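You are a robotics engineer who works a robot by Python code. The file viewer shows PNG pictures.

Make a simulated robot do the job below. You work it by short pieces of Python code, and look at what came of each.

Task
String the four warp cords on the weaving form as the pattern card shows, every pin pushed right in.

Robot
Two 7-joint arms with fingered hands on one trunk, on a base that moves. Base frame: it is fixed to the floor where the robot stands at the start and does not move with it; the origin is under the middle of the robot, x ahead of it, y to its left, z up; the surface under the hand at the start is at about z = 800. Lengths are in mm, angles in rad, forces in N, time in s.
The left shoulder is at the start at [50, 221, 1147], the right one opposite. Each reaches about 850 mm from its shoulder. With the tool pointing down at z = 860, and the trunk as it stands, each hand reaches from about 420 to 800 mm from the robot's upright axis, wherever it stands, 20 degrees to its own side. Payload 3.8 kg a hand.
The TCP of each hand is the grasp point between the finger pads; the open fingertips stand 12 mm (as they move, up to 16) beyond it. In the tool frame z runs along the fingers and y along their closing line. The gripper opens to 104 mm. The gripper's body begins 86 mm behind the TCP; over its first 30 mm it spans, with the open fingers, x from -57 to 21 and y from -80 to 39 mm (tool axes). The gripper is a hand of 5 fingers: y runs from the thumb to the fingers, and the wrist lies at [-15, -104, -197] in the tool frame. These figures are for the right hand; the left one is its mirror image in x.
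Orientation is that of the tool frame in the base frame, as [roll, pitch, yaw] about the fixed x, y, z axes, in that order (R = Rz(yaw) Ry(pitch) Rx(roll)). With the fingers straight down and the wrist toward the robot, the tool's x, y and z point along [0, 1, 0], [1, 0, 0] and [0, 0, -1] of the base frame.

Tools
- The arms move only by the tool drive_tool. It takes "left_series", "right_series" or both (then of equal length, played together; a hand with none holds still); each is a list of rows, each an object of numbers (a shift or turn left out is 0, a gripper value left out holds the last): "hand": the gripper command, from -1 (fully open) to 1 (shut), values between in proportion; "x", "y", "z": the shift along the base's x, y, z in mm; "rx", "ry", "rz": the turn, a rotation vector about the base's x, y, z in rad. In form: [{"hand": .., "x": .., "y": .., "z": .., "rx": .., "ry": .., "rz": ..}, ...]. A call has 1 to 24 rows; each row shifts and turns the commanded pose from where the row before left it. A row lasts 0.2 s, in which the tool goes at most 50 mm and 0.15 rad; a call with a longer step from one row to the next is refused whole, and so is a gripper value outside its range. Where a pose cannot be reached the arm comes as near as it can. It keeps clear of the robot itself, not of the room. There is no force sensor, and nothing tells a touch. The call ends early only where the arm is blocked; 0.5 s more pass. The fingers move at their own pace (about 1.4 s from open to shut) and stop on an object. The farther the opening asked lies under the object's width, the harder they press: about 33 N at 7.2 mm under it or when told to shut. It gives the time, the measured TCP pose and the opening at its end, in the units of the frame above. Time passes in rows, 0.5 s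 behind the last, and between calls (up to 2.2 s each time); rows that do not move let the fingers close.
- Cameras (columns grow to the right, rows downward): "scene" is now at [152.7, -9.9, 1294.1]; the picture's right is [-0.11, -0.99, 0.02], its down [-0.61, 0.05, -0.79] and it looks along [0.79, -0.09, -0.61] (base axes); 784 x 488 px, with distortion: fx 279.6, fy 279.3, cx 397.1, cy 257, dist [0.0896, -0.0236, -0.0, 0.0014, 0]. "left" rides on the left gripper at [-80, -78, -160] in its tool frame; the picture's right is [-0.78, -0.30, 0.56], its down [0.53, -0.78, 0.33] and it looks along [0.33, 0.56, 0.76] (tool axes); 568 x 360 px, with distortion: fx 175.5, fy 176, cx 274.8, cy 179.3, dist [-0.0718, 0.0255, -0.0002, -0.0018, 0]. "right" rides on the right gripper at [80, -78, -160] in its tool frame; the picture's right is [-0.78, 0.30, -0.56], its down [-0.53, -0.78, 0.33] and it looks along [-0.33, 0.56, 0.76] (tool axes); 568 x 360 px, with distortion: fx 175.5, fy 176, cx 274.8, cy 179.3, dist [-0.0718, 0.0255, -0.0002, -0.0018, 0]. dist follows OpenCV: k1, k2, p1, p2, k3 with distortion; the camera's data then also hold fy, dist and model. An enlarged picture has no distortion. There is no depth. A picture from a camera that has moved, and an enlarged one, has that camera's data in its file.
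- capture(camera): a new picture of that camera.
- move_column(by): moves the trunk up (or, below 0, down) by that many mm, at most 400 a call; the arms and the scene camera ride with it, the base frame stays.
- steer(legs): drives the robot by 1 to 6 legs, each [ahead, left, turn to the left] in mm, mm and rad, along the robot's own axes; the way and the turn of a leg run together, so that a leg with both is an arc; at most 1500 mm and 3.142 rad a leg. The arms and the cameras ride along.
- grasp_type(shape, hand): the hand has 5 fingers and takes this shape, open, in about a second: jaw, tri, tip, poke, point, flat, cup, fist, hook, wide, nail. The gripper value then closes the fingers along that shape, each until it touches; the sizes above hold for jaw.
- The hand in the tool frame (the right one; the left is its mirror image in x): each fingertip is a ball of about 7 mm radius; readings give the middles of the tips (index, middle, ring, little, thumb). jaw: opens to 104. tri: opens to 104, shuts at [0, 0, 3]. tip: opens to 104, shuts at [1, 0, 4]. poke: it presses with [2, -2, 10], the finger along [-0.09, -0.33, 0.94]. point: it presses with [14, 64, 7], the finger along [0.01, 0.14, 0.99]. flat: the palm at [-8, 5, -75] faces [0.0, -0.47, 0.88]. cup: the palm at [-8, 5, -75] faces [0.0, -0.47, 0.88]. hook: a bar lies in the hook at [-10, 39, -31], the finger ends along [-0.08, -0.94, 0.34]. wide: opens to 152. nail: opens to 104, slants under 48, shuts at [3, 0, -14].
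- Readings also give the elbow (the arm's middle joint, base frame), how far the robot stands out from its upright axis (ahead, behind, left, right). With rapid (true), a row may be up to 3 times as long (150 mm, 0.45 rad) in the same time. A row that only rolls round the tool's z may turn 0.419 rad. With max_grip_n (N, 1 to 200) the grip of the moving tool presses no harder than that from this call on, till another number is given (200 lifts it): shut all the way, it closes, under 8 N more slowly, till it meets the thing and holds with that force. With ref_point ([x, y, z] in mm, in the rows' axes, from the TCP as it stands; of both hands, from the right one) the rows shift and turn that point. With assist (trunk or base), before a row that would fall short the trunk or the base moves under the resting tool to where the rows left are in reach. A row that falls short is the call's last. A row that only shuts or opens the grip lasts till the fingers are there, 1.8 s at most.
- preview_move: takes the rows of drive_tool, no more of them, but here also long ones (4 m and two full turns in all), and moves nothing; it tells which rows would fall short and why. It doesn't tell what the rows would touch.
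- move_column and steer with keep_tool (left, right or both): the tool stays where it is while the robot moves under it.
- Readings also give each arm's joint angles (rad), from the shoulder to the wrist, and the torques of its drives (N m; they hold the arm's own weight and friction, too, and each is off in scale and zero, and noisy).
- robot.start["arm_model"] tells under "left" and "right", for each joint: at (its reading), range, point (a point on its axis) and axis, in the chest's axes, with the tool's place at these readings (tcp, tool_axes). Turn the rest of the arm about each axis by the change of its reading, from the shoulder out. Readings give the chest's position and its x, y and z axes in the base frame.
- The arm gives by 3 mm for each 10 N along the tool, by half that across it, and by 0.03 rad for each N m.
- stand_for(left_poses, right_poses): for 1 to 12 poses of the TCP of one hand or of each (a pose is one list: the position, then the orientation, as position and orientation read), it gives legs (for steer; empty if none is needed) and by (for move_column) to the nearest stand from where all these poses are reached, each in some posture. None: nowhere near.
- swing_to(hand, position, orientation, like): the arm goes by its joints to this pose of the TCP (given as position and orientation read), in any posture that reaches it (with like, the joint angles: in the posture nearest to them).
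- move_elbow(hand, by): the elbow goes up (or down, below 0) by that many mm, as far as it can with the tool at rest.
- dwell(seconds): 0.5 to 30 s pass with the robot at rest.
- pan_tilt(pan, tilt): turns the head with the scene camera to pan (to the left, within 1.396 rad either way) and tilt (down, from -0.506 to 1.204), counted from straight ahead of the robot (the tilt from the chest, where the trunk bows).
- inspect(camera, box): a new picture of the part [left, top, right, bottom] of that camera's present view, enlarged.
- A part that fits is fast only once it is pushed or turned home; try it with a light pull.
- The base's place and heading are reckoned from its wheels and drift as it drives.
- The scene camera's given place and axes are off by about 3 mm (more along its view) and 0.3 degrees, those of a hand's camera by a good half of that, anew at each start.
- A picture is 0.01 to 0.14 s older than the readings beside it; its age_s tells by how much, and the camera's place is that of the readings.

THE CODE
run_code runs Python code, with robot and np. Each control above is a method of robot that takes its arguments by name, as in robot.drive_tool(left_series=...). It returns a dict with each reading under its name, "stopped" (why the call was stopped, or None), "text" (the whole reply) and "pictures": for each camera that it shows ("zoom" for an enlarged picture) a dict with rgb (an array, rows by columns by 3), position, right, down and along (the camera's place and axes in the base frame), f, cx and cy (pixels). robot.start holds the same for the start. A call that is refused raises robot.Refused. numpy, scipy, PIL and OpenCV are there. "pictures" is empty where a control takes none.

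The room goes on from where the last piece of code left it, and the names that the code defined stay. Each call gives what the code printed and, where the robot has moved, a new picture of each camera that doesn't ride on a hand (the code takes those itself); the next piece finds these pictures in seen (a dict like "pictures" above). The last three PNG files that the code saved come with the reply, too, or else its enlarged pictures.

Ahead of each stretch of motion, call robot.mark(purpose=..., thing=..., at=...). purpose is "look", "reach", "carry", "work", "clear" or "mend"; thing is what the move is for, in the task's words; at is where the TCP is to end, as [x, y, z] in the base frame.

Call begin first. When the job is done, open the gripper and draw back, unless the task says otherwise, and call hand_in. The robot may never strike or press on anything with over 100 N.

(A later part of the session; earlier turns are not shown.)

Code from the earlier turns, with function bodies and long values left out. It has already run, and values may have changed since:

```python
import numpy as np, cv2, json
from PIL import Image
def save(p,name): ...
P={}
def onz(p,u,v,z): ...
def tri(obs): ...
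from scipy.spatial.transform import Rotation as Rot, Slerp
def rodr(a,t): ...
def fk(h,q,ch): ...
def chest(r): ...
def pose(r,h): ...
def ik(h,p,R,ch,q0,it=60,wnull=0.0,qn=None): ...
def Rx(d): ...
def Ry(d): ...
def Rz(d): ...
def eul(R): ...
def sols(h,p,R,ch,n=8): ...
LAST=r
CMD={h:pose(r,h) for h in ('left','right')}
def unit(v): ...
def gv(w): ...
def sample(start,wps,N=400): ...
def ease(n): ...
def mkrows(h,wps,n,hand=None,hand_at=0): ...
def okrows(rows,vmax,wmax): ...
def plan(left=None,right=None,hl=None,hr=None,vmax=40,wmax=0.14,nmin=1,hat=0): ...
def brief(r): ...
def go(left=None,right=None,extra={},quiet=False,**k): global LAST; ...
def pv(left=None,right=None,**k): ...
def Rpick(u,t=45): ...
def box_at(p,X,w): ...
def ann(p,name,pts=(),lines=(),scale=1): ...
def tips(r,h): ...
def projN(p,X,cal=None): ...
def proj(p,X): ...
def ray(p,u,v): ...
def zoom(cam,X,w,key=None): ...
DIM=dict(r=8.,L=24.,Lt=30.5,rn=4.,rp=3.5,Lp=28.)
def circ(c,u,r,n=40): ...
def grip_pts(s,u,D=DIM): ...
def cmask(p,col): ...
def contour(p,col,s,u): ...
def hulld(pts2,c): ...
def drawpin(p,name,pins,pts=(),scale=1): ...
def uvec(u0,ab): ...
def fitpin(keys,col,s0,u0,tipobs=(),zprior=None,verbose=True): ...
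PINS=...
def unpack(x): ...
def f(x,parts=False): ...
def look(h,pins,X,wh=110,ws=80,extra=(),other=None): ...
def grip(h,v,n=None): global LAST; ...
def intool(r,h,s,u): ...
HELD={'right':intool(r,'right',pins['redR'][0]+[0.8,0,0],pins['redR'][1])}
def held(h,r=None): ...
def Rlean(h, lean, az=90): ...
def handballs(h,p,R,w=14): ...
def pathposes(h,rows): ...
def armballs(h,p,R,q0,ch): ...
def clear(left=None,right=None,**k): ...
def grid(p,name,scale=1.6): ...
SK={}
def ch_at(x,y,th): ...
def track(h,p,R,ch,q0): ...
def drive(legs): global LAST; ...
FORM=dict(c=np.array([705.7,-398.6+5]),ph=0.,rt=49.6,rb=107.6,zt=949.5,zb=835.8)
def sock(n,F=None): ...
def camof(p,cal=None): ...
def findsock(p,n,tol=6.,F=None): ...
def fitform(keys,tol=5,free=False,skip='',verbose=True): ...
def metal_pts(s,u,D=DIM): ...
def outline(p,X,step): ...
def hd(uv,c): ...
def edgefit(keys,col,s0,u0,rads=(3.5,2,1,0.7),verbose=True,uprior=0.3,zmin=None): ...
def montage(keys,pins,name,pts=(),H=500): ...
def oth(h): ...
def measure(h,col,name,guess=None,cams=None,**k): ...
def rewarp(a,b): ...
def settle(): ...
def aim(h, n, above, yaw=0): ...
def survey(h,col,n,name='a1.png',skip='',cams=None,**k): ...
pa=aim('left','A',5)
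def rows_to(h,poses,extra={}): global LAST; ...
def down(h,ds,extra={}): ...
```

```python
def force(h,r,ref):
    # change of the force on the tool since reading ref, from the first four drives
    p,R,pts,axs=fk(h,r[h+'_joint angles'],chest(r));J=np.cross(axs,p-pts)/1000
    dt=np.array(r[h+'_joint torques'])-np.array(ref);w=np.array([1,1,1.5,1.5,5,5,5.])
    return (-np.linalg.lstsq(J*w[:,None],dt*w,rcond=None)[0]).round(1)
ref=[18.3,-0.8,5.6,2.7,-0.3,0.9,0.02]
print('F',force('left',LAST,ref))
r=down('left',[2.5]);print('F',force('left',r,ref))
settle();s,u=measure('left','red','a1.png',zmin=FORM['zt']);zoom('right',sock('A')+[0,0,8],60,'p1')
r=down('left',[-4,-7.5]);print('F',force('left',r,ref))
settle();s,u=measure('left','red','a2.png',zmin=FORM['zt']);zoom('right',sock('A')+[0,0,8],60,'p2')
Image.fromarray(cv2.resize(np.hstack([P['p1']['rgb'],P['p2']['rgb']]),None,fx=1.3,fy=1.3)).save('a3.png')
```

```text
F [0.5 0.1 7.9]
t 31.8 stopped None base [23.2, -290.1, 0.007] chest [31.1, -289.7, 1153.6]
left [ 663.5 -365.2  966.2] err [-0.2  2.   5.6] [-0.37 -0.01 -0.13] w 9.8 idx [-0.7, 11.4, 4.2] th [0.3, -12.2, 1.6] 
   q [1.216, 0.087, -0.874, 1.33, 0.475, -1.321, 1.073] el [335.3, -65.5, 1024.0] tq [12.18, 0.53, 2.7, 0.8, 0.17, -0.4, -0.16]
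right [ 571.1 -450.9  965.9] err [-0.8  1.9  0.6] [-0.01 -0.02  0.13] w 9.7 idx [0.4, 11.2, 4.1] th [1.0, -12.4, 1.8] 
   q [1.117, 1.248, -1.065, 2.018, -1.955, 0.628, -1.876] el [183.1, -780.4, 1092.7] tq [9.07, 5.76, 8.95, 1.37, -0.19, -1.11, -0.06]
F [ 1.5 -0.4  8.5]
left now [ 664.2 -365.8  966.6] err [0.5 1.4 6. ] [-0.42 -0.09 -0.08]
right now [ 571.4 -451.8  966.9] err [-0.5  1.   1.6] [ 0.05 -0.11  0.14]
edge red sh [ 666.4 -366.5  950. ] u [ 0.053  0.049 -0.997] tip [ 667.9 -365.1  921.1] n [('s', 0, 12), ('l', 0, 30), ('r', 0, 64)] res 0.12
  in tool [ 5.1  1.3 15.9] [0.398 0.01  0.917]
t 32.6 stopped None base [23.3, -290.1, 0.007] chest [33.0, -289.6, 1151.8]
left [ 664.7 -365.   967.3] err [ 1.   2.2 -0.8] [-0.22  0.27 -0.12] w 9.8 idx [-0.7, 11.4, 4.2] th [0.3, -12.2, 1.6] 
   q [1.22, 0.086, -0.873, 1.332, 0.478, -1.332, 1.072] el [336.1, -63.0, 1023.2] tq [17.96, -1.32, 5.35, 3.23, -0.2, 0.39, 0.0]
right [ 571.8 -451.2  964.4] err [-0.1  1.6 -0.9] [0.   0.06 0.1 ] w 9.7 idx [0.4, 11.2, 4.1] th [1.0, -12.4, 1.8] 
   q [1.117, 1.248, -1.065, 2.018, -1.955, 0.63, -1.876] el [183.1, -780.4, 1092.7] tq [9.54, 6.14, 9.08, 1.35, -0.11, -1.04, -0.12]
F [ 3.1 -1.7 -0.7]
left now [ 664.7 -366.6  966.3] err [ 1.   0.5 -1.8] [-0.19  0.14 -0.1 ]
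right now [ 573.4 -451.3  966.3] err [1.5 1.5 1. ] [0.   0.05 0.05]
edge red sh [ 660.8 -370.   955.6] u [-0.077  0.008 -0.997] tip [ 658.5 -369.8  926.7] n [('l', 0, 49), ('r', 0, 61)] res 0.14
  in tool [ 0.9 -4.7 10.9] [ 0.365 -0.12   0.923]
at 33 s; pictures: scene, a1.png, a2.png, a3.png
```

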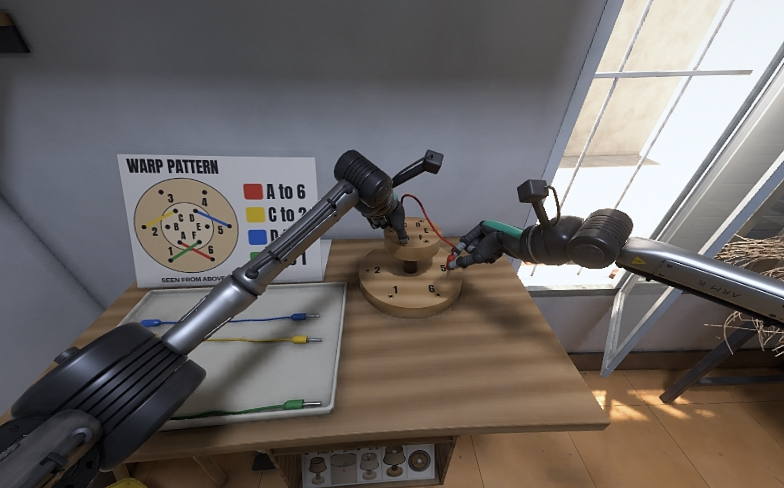

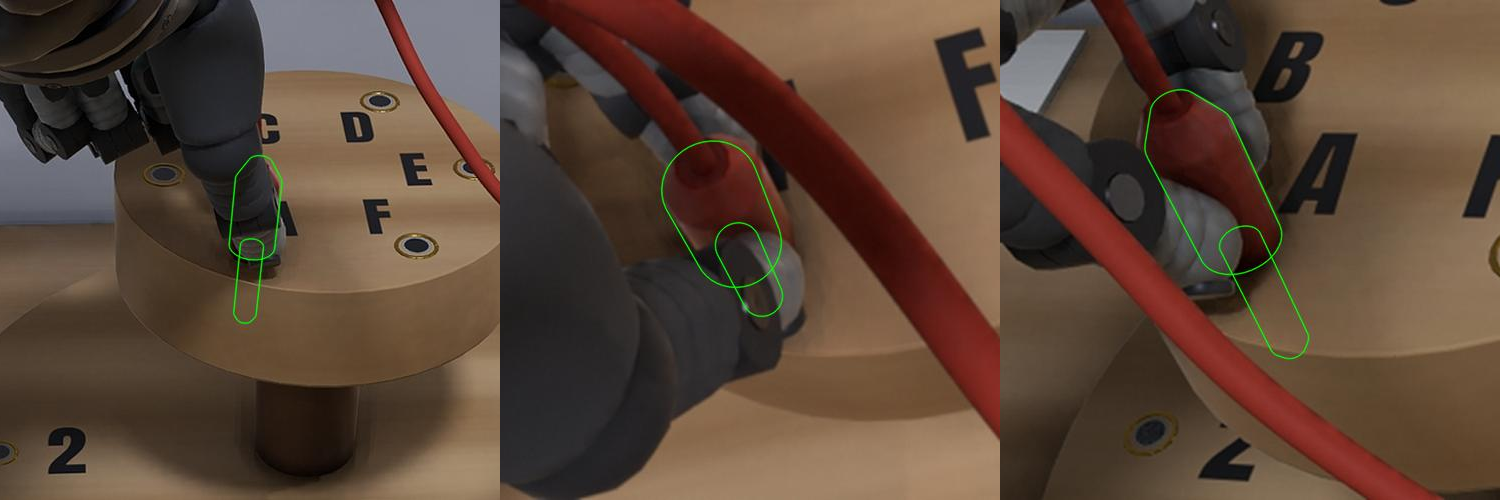

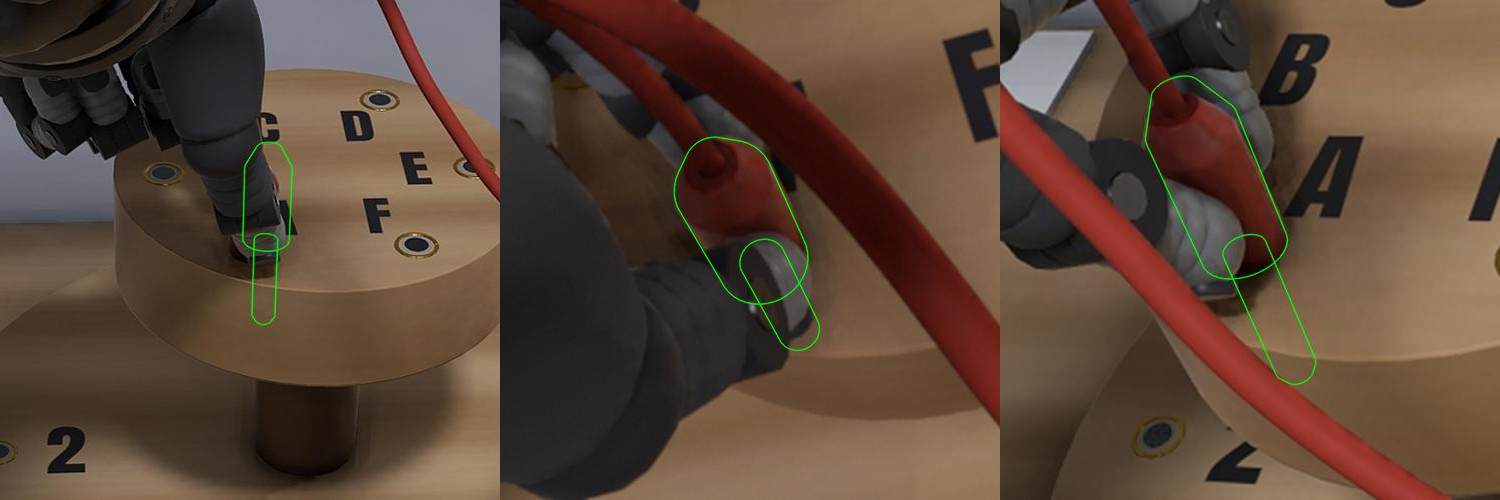

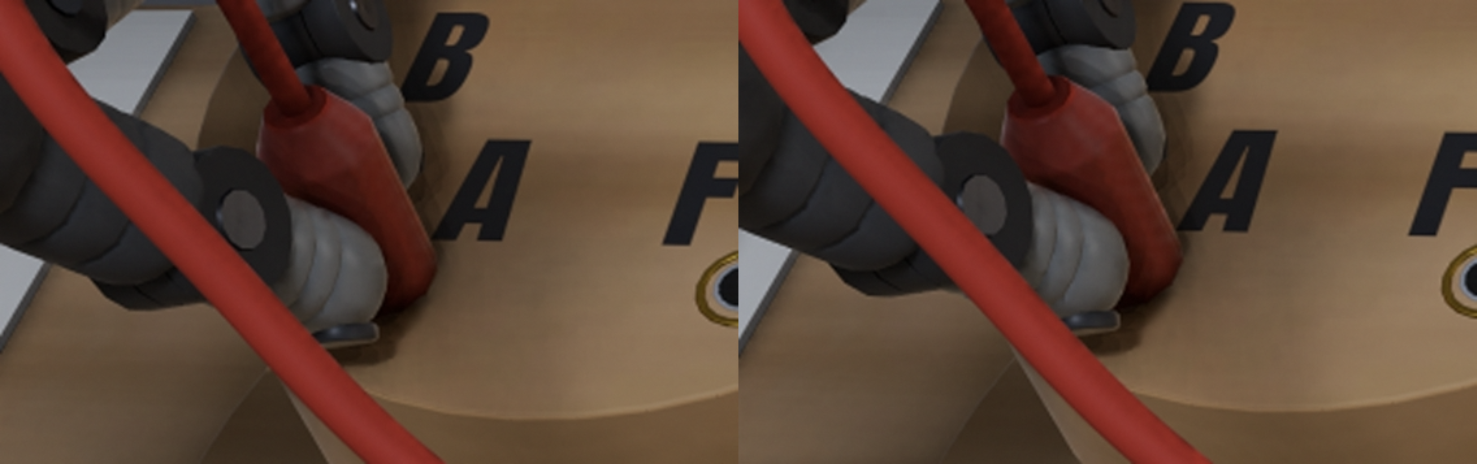

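```python
r=down('left',[-2.5]);print('F',force('left',r,ref))
settle();zoom('right',sock('A')+[0,0,8],60,'p3')
def align(a,b):
    # b drawn in a's frame, matched on the wood's letters
    A=a['rgb'];B=rewarp(b,a);m=np.zeros(A.shape[:2],np.uint8);m[:,340:]=1
    W=np.eye(2,3,dtype=np.float32);cv2.findTransformECC(cv2.cvtColor(A,7),cv2.cvtColor(B,7),W,cv2.MOTION_TRANSLATION,(3,100,1e-6),m,5)
    return cv2.warpAffine(B,W,A.shape[1::-1],flags=cv2.INTER_CUBIC|cv2.WARP_INVERSE_MAP)
im=np.hstack([x[:,170:420] for x in (P['p1']['rgb'],align(P['p1'],P['p2']),align(P['p1'],P['p3']))]).copy();im=cv2.resize((255*(im/255.)**0.7).astype(np.uint8),None,fx=2,fy=2);im[::50]=(0,255,255)
Image.fromarray(im).save('a1.png');print(P['p1']['f']/230)
```

```text
t 33.4 stopped None base [23.3, -290.1, 0.007] chest [33.3, -289.5, 1151.9]
left [ 664.7 -365.1  967.8] err [ 1.   2.1 -2.8] [-0.    0.39 -0.16] w 9.3 idx [-0.7, 11.4, 4.2] th [0.3, -12.2, 1.6] 
   q [1.222, 0.084, -0.873, 1.33, 0.478, -1.335, 1.072] el [338.3, -64.5, 1026.4] tq [21.46, -2.4, 7.13, 4.41, -0.35, 1.24, 0.14]
right [ 572.1 -451.2  964.3] err [ 0.2  1.6 -1. ] [0.   0.06 0.1 ] w 9.7 idx [0.4, 11.2, 4.1] th [1.0, -12.4, 1.8] 
   q [1.119, 1.248, -1.065, 2.018, -1.955, 0.63, -1.876] el [183.1, -780.4, 1092.7] tq [8.99, 5.45, 8.73, 1.42, -0.12, -1.11, -0.07]
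F [ 2.3 -0.8 -5.7]
left now [ 664.8 -366.7  966.6] err [ 1.1  0.4 -3.9] [-0.12  0.25 -0.1 ]
right now [ 573.8 -451.2  966. ] err [1.9 1.6 0.7] [0.01 0.08 0.05]
7.0834782608695654
at 33 s; pictures: scene, a1.png
```

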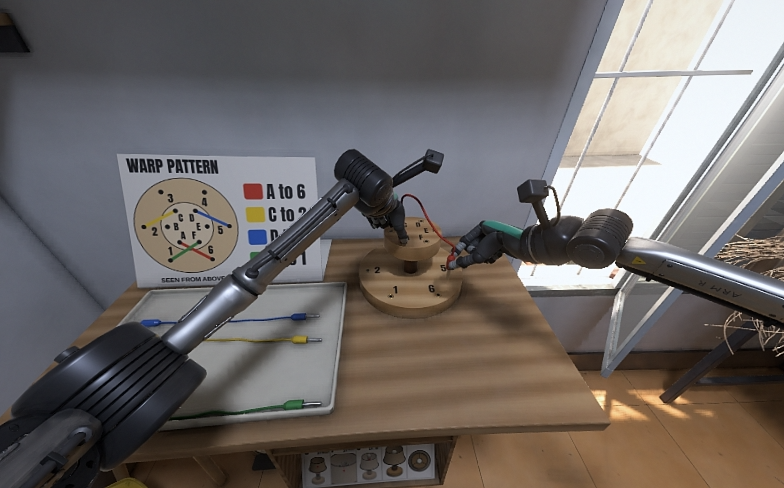

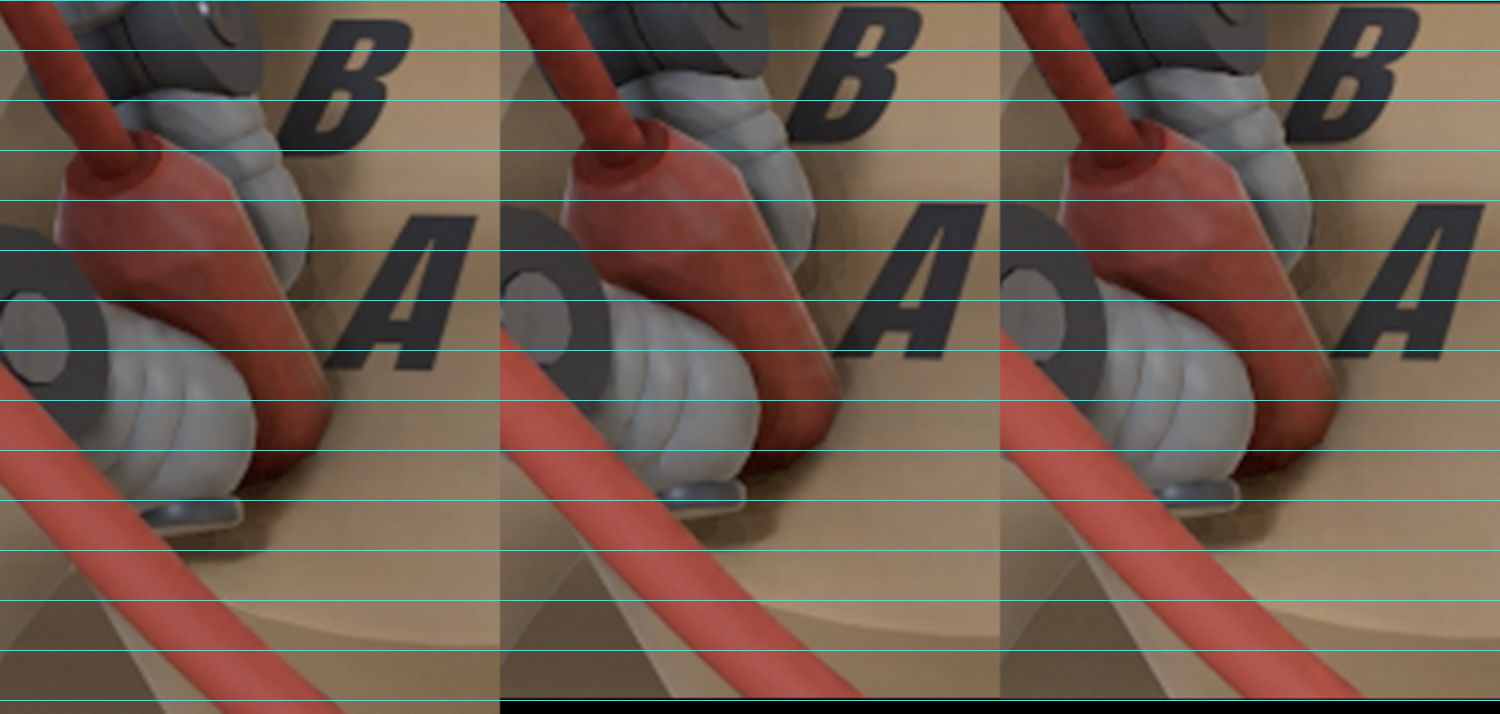

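```python
DONE=['A']
def envgap(h,p,R,w=14,skip=''):
    c,rr=handballs(h,p,R,w);out={}
    def cyl(cx,r,z0,z1):
        dr=np.linalg.norm(c[:,:2]-cx,axis=1)-r;dz=np.maximum(c[:,2]-z1,z0-c[:,2])
        d=np.where((dr>0)&(dz>0),np.hypot(dr,dz),np.maximum(dr,dz))-rr;return round(float(d.min())),int(d.argmin())
    out['top']=cyl(FORM['c'],69,FORM['zt']-33,FORM['zt']);out['base']=cyl(FORM['c'],126,800,FORM['zb'])
    for n in DONE:
        if n not in skip:X=sock(n);out[n]=cyl(X[:2],7,X[2],X[2]+31)
    m=(c[:,1]+rr>-178+DY[0])&(c[:,1]-rr<240+DY[0])&(c[:,2]-rr<1068)
    if m.any():
        d=((715+(c[:,2]-810)*0.58)-c[:,0])*0.865-rr;out['card']=(round(float(d[m].min())),int(np.where(m)[0][d[m].argmin()]))
    return out
DY=[5]
def envpath(h,wps,w=14,skip='',**k):
    a=plan(**{h:wps},**k);best={}
    for p,R in pathposes(h,a[h+'_series']):
        for n,v in envgap(h,p,R,w,skip).items():best[n]=min(best.get(n,(999,0)),v)
    print(h,'room gaps',best)
HELD['right']=(np.array([-10.5,1.0,14.5]),unit([-0.70,0.0,0.715]))
measure('right','red','a1.png',cams=('scene','right'))
pr=aim('right','6',9);p0,R0l=CMD['left']
Lw=[(p0+[-3,22,14],R0l),([635,-270,1000],Rlean('left',22,85))]
Rw=[(pr[0]+[-12,-3,35],pr[1]),pr]
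envpath('right',Rw);envpath('left',Lw,34);clear(left=Lw,right=Rw);pv(left=Lw,right=Rw)
```

```text
edge red sh [ 573.4 -444.2  947.4] u [-0.071  0.051 -0.996] tip [ 571.4 -442.7  918.5] n [('s', 0, 72), ('s', 1, 44), ('r', 0, 55), ('r', 1, 7)] res 0.16
  in tool [-8.3 -1.5 17.9] [-0.679 -0.081  0.73 ]
right room gaps {'top': (25, 1), 'base': (45, 5), 'A': (91, 0)}
left room gaps {'top': (24, 0), 'base': (135, 5), 'A': (12, 0)}
arm gap [91, 120, 160, 177]
4 rows: every row is in reach
left fingertips at the last pose, as now bent (base frame): [[646.0, -270.0, 996.0], [631.0, -239.0, 1050.0], [627.0, -221.0, 1051.0], [625.0, -208.0, 1051.0], [623.0, -270.0, 998.0]]
right fingertips at the last pose, as now bent (base frame): [[621.0, -448.0, 891.0], [596.0, -494.0, 929.0], [593.0, -511.0, 924.0], [590.0, -523.0, 919.0], [598.0, -445.0, 891.0]]
at 33 s; pictures: scene, a1.png
```

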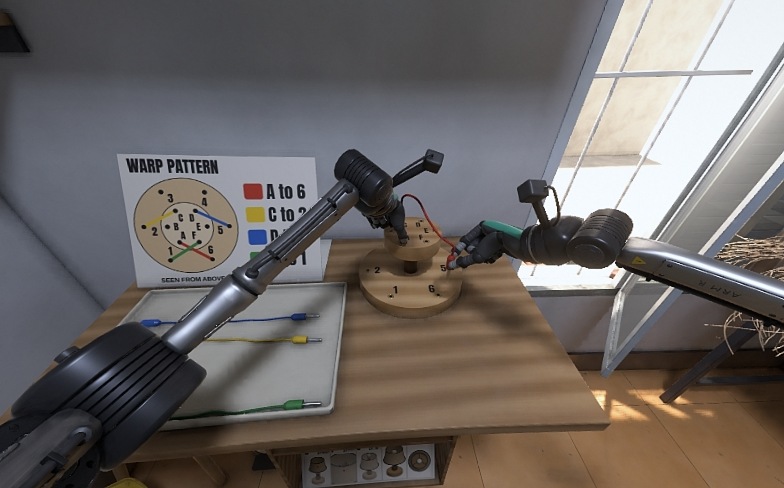

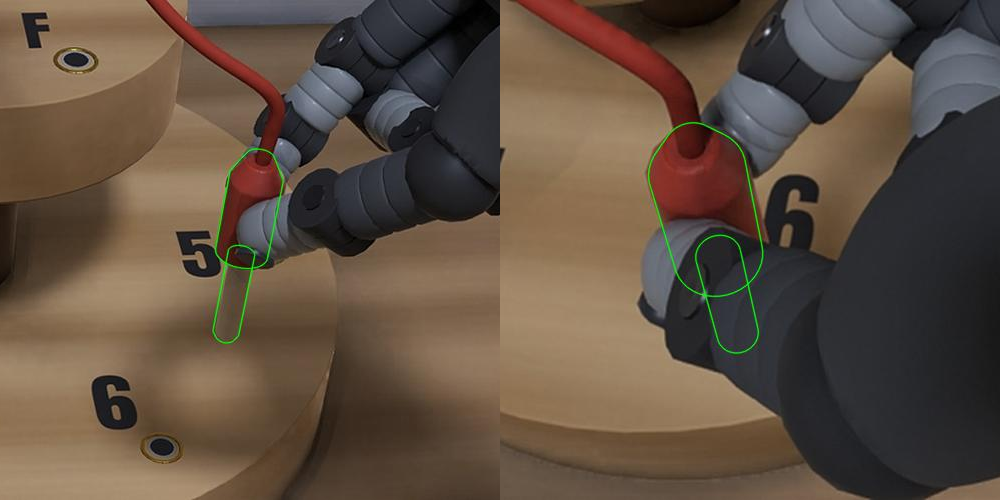

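```python
HELD['right']=(np.array([-10.5,1.0,14.8]),unit([-0.68,0.02,0.73]))
pr=aim('right','6',9);Rw=[(pr[0]+[-12,-3,35],pr[1]),pr]
def release(h,w=34,dz=-3.):
    global LAST
    LAST=robot.drive_tool(**{h+'_series':[{'z':dz,'hand':gv(w)},{},{}]});CMD[h]=(CMD[h][0]+[0,0,dz],CMD[h][1])
    print('released, width',LAST[h+'_gripper_width'],LAST['stopped'])
robot.mark(purpose='clear',thing='red cord pin in socket A',at=[635,-270,1000])
release('left')
robot.mark(purpose='carry',thing='red cord pin to socket 6',at=pr[0].round().tolist())
r=go(left=Lw,right=Rw,vmax=24)
s,u=survey('right','red','6')
z=zoom('scene',[660,-400,920],170);ann(z,'a2.png',scale=1.3)
```

```text
released, width 32.2 None
t 36.5 stopped None base [23.2, -290.1, 0.007] chest [30.6, -291.2, 1151.6]
left [ 636.  -267.2  999.6] err [ 1.   2.8 -0.4] [0.21 0.16 0.06] w 34.5 idx [0.0, 23.6, 4.6] th [-0.1, -25.4, 2.7] 
   q [1.152, 0.34, -0.733, 1.618, 0.649, -1.468, 0.998] el [317.9, 12.6, 1014.5] tq [18.06, 0.41, 6.05, 2.42, -0.29, 0.82, 0.04]
right [ 610.5 -446.4  890.2] err [ 0.6  1.5 -1.3] [ 0.06 -0.01 -0.  ] w 9.4 idx [0.4, 11.2, 4.1] th [0.4, -11.6, 2.0] 
   q [1.063, 1.072, -1.126, 1.791, -2.023, 0.572, -1.96] el [212.4, -753.9, 1060.6] tq [10.62, 5.39, 8.88, 2.36, -0.16, -0.99, -0.04]
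left now [ 636.7 -267.5  999. ] err [ 1.7  2.5 -1. ] [0.24 0.07 0.09]
right now [ 610.8 -447.6  890. ] err [ 0.9  0.3 -1.5] [ 0.14 -0.04 -0.05]
{'c': array([ 708.801, -394.306]), 'ph': np.float64(2.575), 'rt': np.float64(49.912), 'rb': np.float64(107.688), 'zt': np.float64(949.161), 'zb': np.float64(835.889)}
  fs [ 0.2 -0.1  0.3  1.   0.7  0.4] [('B', 0.1), ('F', 0.15), ('1', 0.11), ('2', 0.13)]
  fl [ 0.2  0.1 -0.6  0.6 -0.3 -0.5] [('B', 0.09), ('E', 0.06), ('F', 0.11), ('1', 0.06), ('2', 0.01), ('3', 0.22)]
  fr [-0.6 -0.9 -0.8 -0.3  2.6 -1.6] [('B', 0.13), ('E', 0.29), ('F', 0.31), ('1', 0.03), ('2', 0.32), ('4', 0.33)]
edge red sh [ 612.1 -441.2  872.2] u [-0.031  0.01  -0.999] tip [ 611.2 -440.9  843.2] n [('s', 0, 68), ('s', 1, 48), ('r', 0, 50), ('r', 1, 4), ('l', 0, 80), ('l', 1, 31)] res 0.15
  in tool [-7.5  0.6 17.5] [-0.68  -0.014  0.733]
TIP - socket [-2.07  3.14  7.28] tilt deg [-1.8  0.5]
at 37 s; pictures: scene, a1.png, a2.png
```

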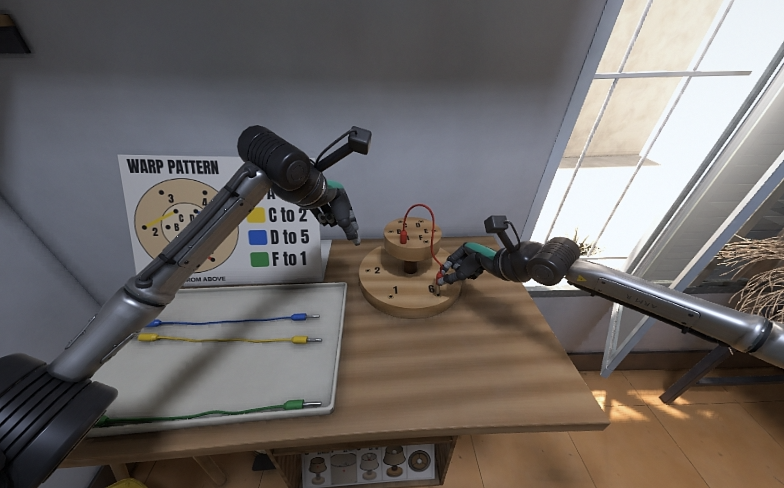

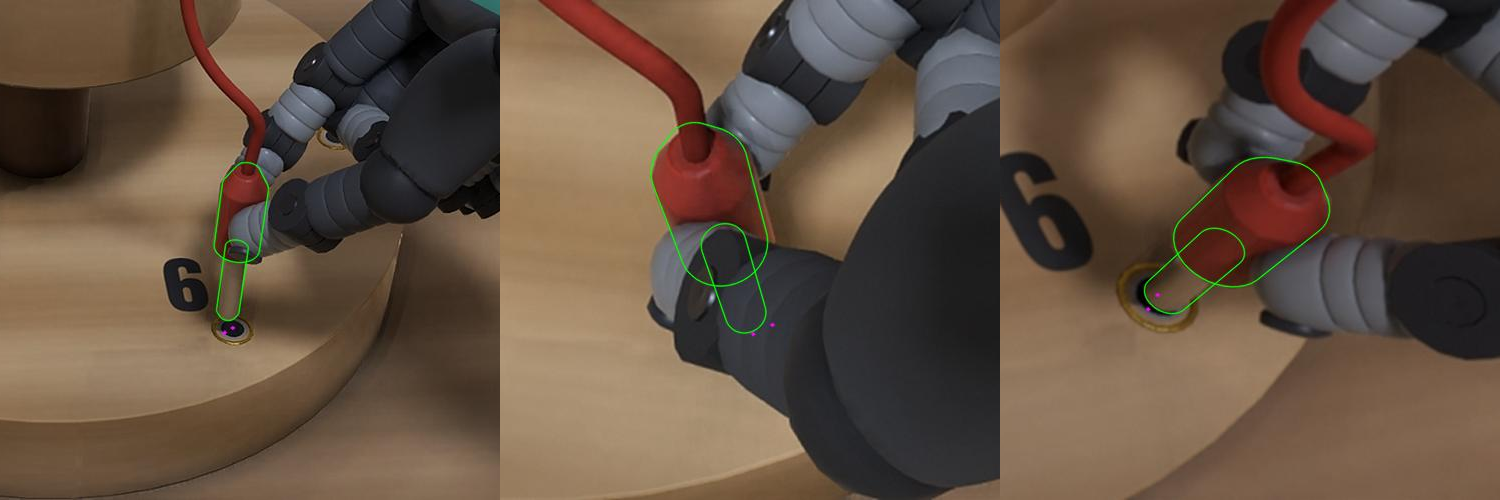

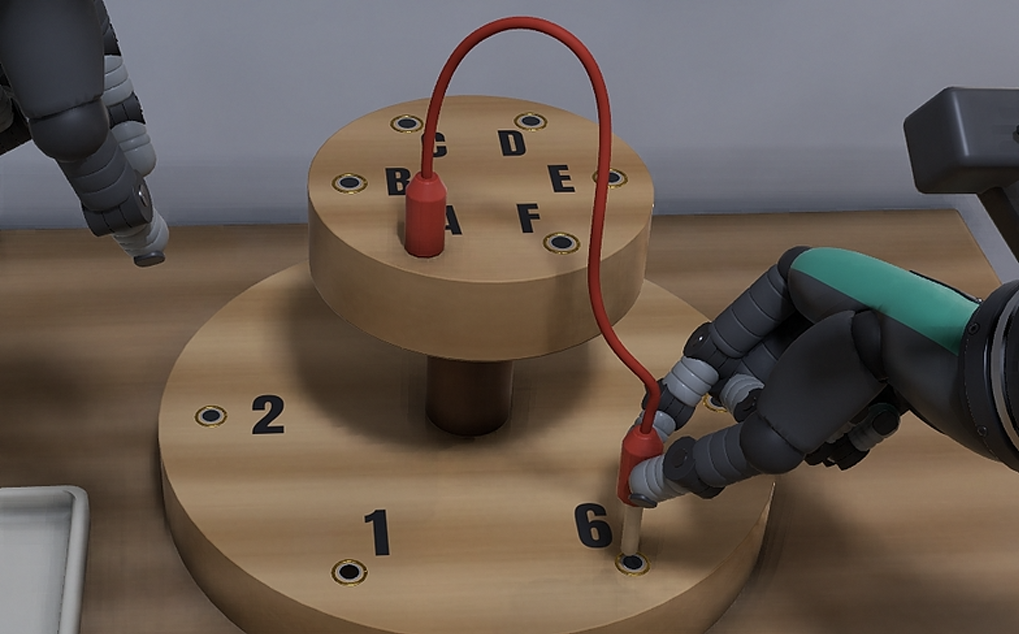

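```python
s,u=edgefit(['mscene','mleft'],'red',s,u,rads=(2.5,1.5,1,0.7),uprior=0.1)
tip=s+29*u;print(tip-sock('6'));print(intool(LAST,'right',s,u))
for k,n in zip(['mscene','mright','mleft'],['a1.png','a2.png','a3.png']):
    drawpin(P[k],n,[(s,u)],[sock('6')],scale=2.2 if k!='mscene' else 2)
```

```text
edge red sh [ 612.1 -441.1  872.4] u [-0.032  0.007 -0.999] tip [ 611.1 -440.9  843.4] n [('s', 0, 68), ('s', 1, 48), ('l', 0, 80), ('l', 1, 31)] res 0.14
[-2.183  3.141  7.491]
(array([-7.296,  0.47 , 17.362]), array([-0.682, -0.015,  0.731]))
at 37 s; pictures: a1.png, a2.png, a3.png
```

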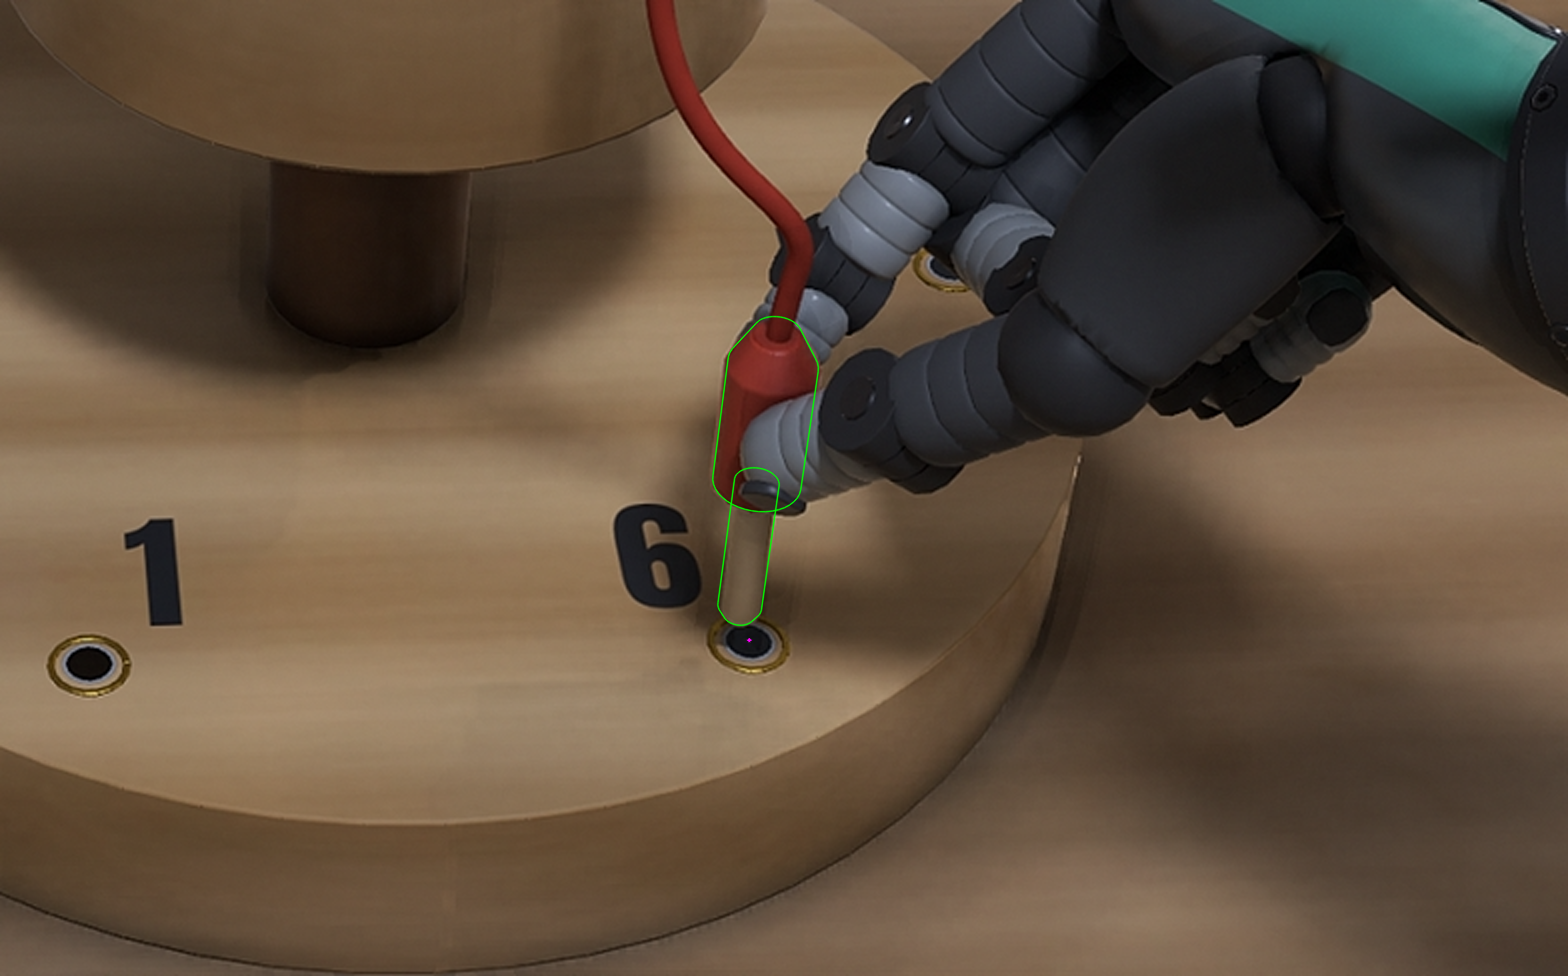

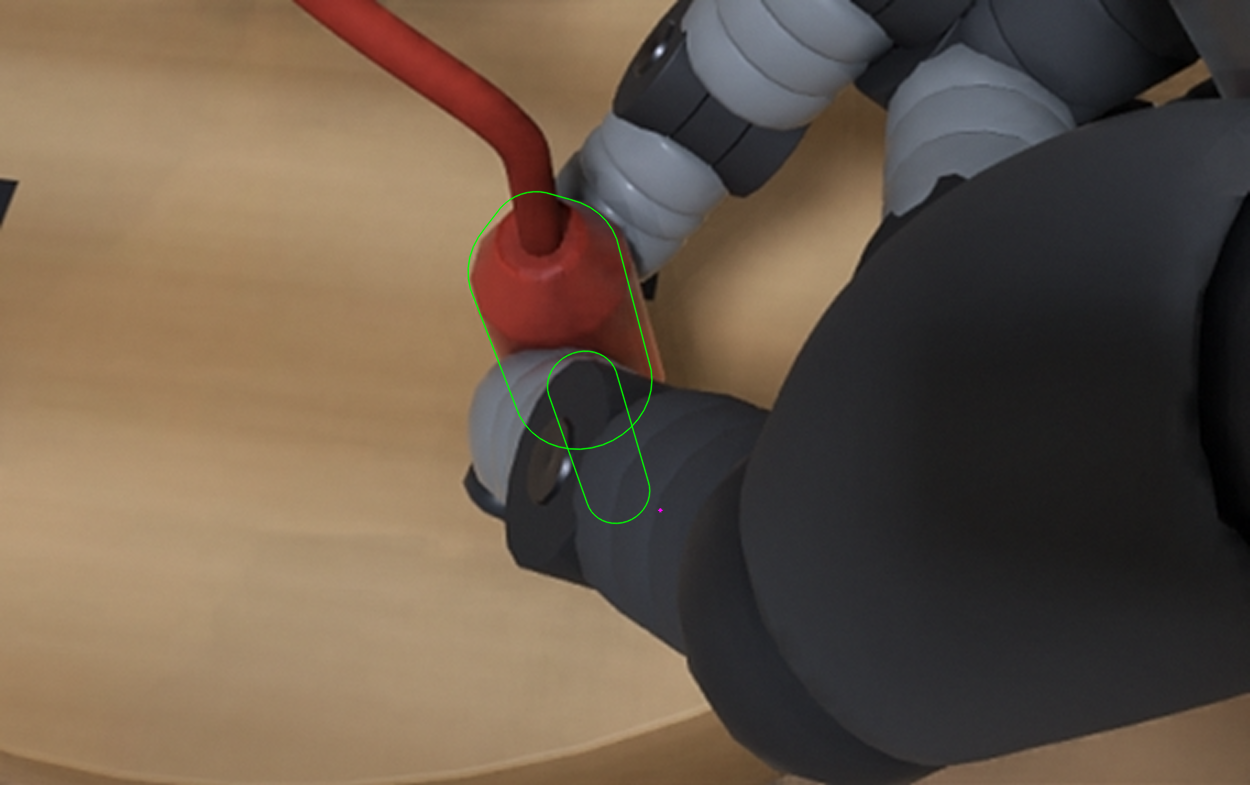

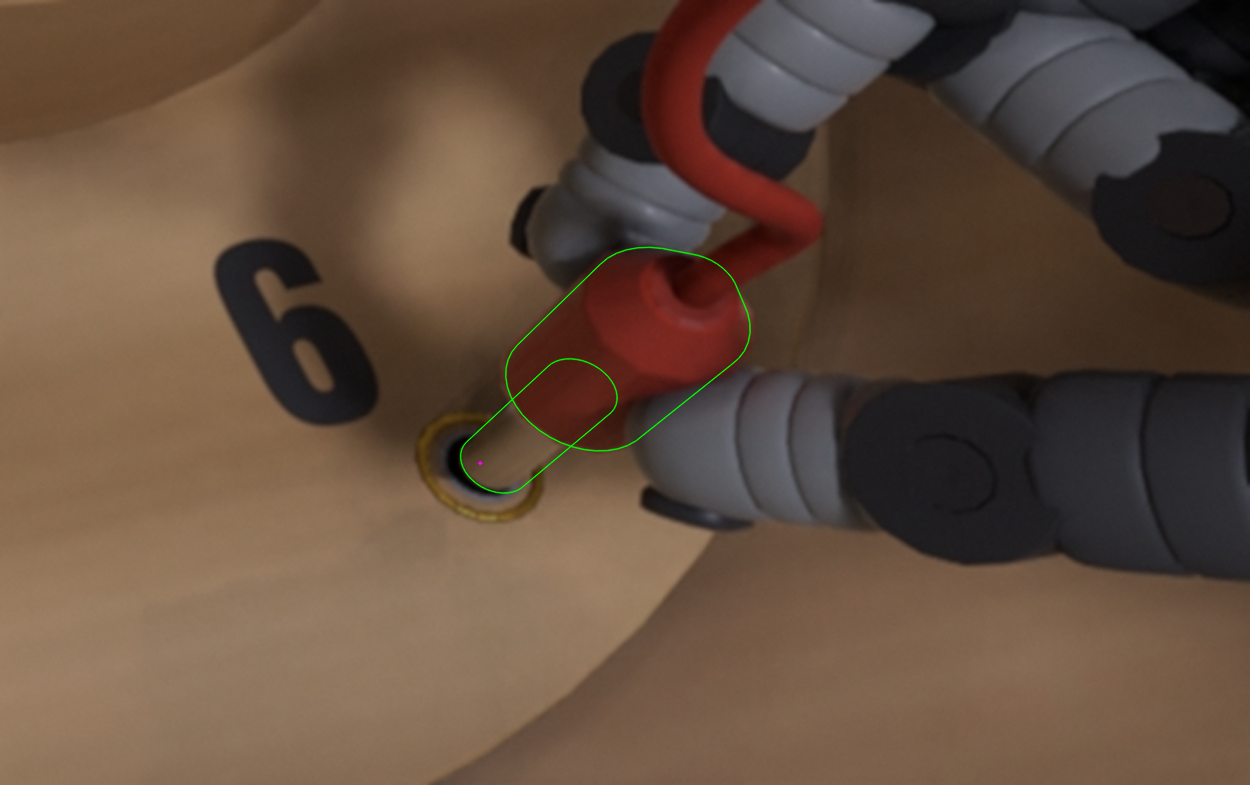

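```python
u=unit([-0.015,0.003,-1]);s=sock('6')+[-1.3,2.7,7.3]-29*u;HELD['right']=intool(LAST,'right',s,u)
refR=LAST['right_joint torques']
robot.mark(purpose='work',thing='red cord pin into socket 6',at=aim('right','6',-29)[0].round().tolist())
r=rows_to('right',[aim('right','6',a) for a in (5,2.5,-1,-6,-12)]);print('F',force('right',r,refR))
s,u=survey('right','red','6',zmin=FORM['zb'])
```

```text
t 37.8 stopped None base [23.2, -290.1, 0.007] chest [30.4, -291.2, 1151.7]
left [ 636.  -267.5  999.8] err [ 1.   2.5 -0.2] [0.21 0.16 0.06] w 34.5 idx [0.0, 23.6, 4.6] th [-0.1, -25.4, 2.7] 
   q [1.152, 0.339, -0.733, 1.618, 0.649, -1.468, 0.998] el [322.5, 13.2, 1018.5] tq [17.32, 1.14, 6.26, 2.59, -0.26, 0.94, 0.09]
right [ 611.3 -448.1  872.8] err [0.8 2.3 0.6] [ 0.35 -0.14  0.02] w 9.4 idx [0.4, 11.2, 4.1] th [0.4, -11.6, 2.0] 
   q [1.03, 1.065, -1.136, 1.768, -2.051, 0.52, -1.967] el [210.4, -750.1, 1051.5] tq [9.64, 5.85, 7.99, 2.05, -0.13, -0.69, -0.14]
F [0.9 0.5 1.2]
left now [ 636.6 -267.5  999.2] err [ 1.6  2.5 -0.8] [0.25 0.05 0.09]
right now [ 612.4 -449.3  874.3] err [1.9 1.1 2.1] [ 0.25 -0.07  0.  ]
{'c': array([ 708.937, -393.735]), 'ph': np.float64(2.576), 'rt': np.float64(49.912), 'rb': np.float64(107.688), 'zt': np.float64(949.142), 'zb': np.float64(835.87)}
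  fs [ 0.1 -0.1  0.4  0.9  0.2  0. ] [('B', 0.15), ('F', 0.09), ('1', 0.12), ('2', 0.12)]
  fl [-0.1  0.1 -0.4  0.2 -0.7 -0.8] [('B', 0.07), ('F', 0.01), ('1', 0.08), ('2', 0.03), ('3', 0.18)]
  fr [ 0.   0.1 -0.  -1.3  2.8 -0.8] [('E', 0.22), ('F', 0.14), ('1', 0.03), ('2', 0.27), ('4', 0.16)]
edge red sh [ 613.6 -443.5  855. ] u [-0.005  0.013 -1.   ] tip [ 613.5 -443.1  826. ] n [('s', 0, 63), ('s', 1, 21), ('r', 0, 48), ('l', 0, 70), ('l', 1, 4)] res 0.13
  in tool [-8.9  0.3 18.2] [-0.676 -0.004  0.737]
TIP - socket [-0.01  0.5  -9.89] tilt deg [-0.3  0.7]
at 38 s; pictures: scene, a1.png
```

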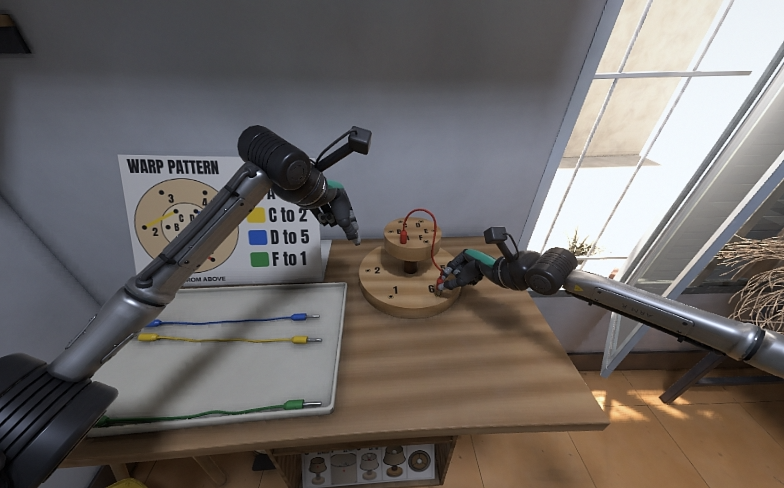

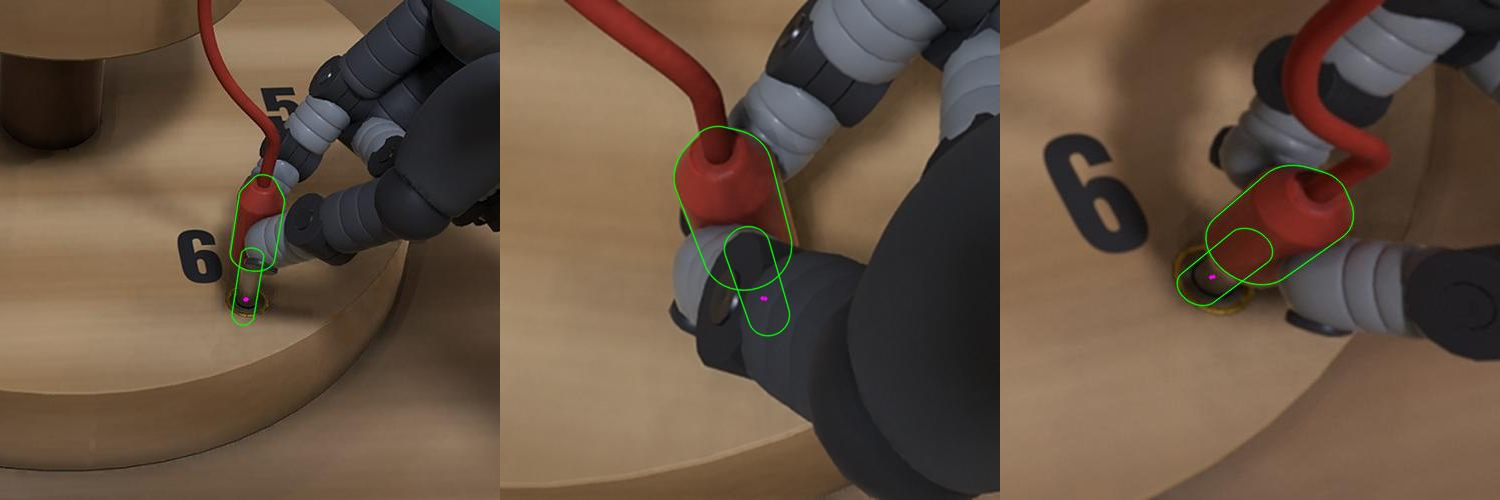

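```python
def home(h,col,n,ref,over=5.5):
    s,u=held(h);d=s[2]-sock(n)[2];tot=d+over
    r=down(h,list(np.arange(5.5,d,5.5))+[d+1.5,tot]);F=force(h,r,ref);print('PRESS F',F)
    settle();X=sock(n);o=oth(h)
    zoom(o,X+[0,0,10],60,'p1');zoom('scene',X+[0,0,10],90,'q1')
    z1=pose(LAST,h)[0][2];print('shoulder by the hand',(held(h)[0]-X).round(1))
    return F,z1
def pull(h,n,ref,z1,up=9.):
    r=down(h,[-up*0.55,-up]);F=force(h,r,ref);print('PULL F',F)
    settle();X=sock(n);o=oth(h)
    zoom(o,X+[0,0,10],60,'p2');zoom('scene',X+[0,0,10],90,'q2');print('hand rose by',round(pose(LAST,h)[0][2]-z1,1))
    ims=[]
    for k in ('p1','p2','q1','q2'):
        drawpin(P[k],'tmp_.jpg',[(X+[0,0,0.3],np.array([0,0,-1.]))],scale=1.6 if k[0]=='p' else 1.5);im=np.array(Image.open('tmp_.jpg'));H,W=im.shape[:2]
        ims.append((255*(im[H//2-270:H//2+270,W//2-190:W//2+190]/255.)**0.8).astype(np.uint8))
    Image.fromarray(np.hstack(ims)).save('a3.png')
F,z1=home('right','red','6',refR)
if F[2]>5 and not LAST['stopped']:pull('right','6',refR,z1)
```

```text
t 39.2 stopped None base [23.2, -290.1, 0.007] chest [30.3, -288.6, 1151.6]
left [ 635.7 -267.4 1000.1] err [0.7 2.6 0.1] [0.22 0.05 0.04] w 34.5 idx [0.0, 23.6, 4.6] th [-0.1, -25.4, 2.7] 
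   q [1.154, 0.339, -0.733, 1.614, 0.649, -1.468, 0.998] el [322.5, 13.2, 1018.5] tq [17.85, 1.02, 6.59, 2.89, -0.28, 0.82, 0.06]
right [ 610.7 -449.1  853.4] err [0.2 1.3 5.8] [ 0.36 -0.41  0.12] w 9.5 idx [0.4, 11.2, 4.1] th [0.4, -11.8, 1.6] 
   q [0.998, 1.045, -1.147, 1.735, -2.079, 0.476, -1.972] el [211.4, -746.5, 1046.0] tq [6.32, 5.33, 4.79, 0.97, -0.24, 0.57, -0.23]
PRESS F [ 0.8 -0.1  8.1]
left now [ 636.4 -267.5  999.6] err [ 1.4  2.5 -0.4] [0.24 0.01 0.1 ]
right now [ 611.9 -449.7  852.6] err [1.4 0.8 5. ] [ 0.14 -0.37 -0.03]
shoulder by the hand [-0.2 -0.3 -2.6]
t 39.8 stopped None base [23.3, -290.1, 0.007] chest [32.4, -288.9, 1151.7]
left [ 636.1 -268.5 1000. ] err [1.1 1.5 0. ] [0.21 0.16 0.06] w 34.5 idx [0.0, 23.6, 4.6] th [-0.1, -25.4, 2.7] 
   q [1.154, 0.339, -0.733, 1.614, 0.649, -1.468, 0.998] el [322.5, 13.2, 1018.5] tq [18.11, 0.57, 6.61, 2.77, -0.3, 0.78, 0.02]
right [ 610.5 -448.6  854. ] err [ 0.   1.8 -2.6] [0.01 0.26 0.1 ] w 9.4 idx [0.4, 11.2, 4.1] th [-0.4, -11.6, 1.6] 
   q [1.004, 1.049, -1.145, 1.744, -2.077, 0.492, -1.969] el [209.8, -750.3, 1044.0] tq [11.92, 6.11, 10.77, 3.03, -0.13, -1.63, 0.01]
PULL F [ 1.   1.  -4.2]
left now [ 637.8 -268.1 1000.2] err [2.8 1.9 0.2] [0.37 0.09 0.01]
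right now [ 611.6 -449.1  855. ] err [ 1.1  1.3 -1.5] [-0.09  0.08 -0.08]
hand rose by 2.5
at 40 s; pictures: scene, a3.png
```

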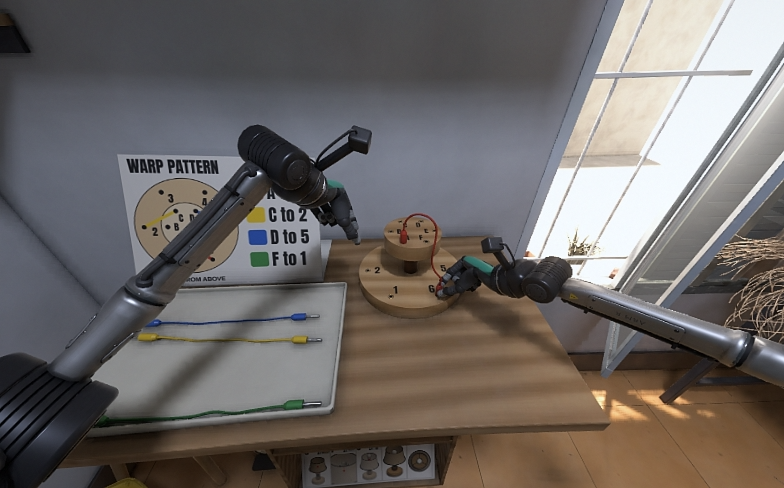

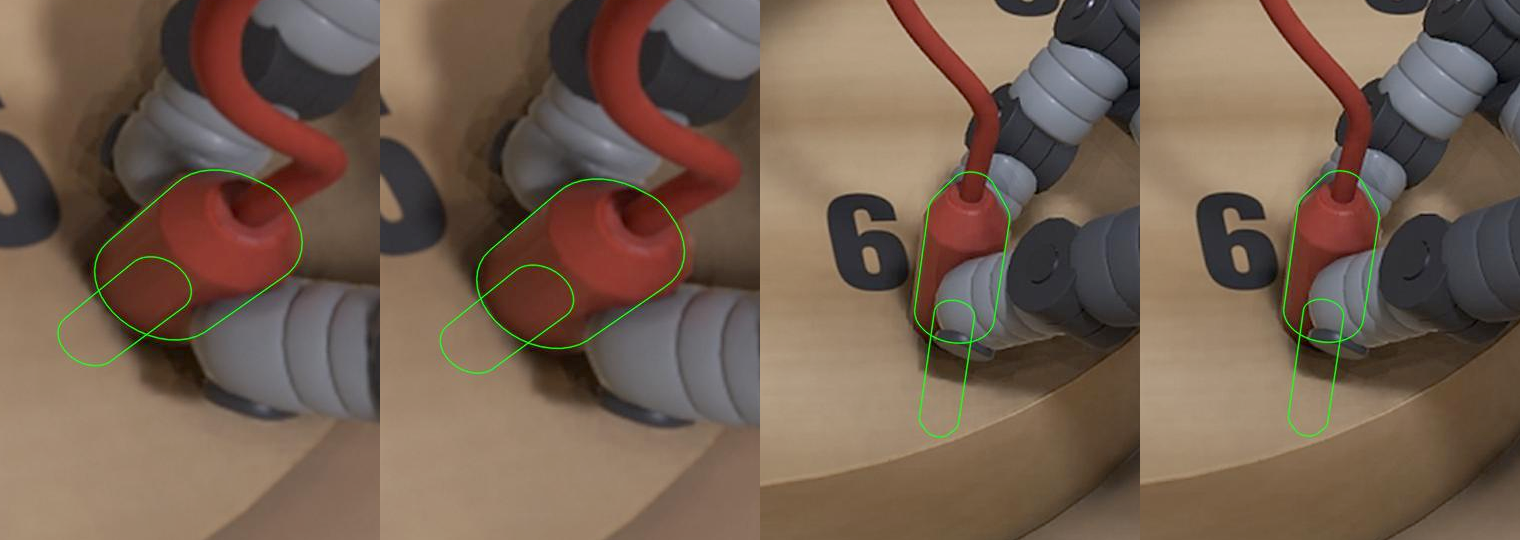

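```python
DONE.append('6')
ZP=815.7
def locate(n,keys):
    col,s,u=PINS[n]
    s,u=fitpin(keys,col,s,u,zprior=ZP);PINS[n]=(col,s,u);return s,u
# carry the old places over by the form's apparent shift
c0=np.array([705.7,-398.6,0]);dth=np.degrees(FORM['ph']-np.arctan2(*(SK['A'][:2]-SK['D'][:2])[::-1]));print(dth)
for n in ('yellowL','yellowR','blueL','blueR','greenL','greenR'):
    col,s,u=PINS[n];s=np.array(s,float);s[2]=ZP;PINS[n]=(col,np.r_[FORM['c'],0]+Rz(dth)@(s-c0),Rz(dth)@unit(u));print(n,PINS[n][1:])
zoom('scene',PINS['yellowL'][1],110,'s');zoom('scene',PINS['yellowR'][1],100,'s2')
drawpin(P['s'],'a1.png',[PINS[n][1:] for n in ('yellowL','blueL')],scale=1.3)
drawpin(P['s2'],'a2.png',[PINS[n][1:] for n in ('yellowR','blueR')],scale=1.3)
```

```text
0.298935805351451
yellowL (array([579.555, 148.533, 815.7  ]), array([0.147, 0.989, 0.   ]))
yellowR (array([ 536.451, -162.964,  815.7  ]), array([-0.128, -0.992,  0.   ]))
blueL (array([613.711, 163.029, 815.7  ]), array([0.062, 0.998, 0.   ]))
blueR (array([ 596.247, -151.184,  815.7  ]), array([-0.049, -0.999,  0.   ]))
greenL (array([426.507, 137.967, 815.7  ]), array([0.042, 0.999, 0.   ]))
greenR (array([ 412.811, -178.677,  815.7  ]), array([-0.06 , -0.998,  0.   ]))
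at 40 s; pictures: a1.png, a2.png
```

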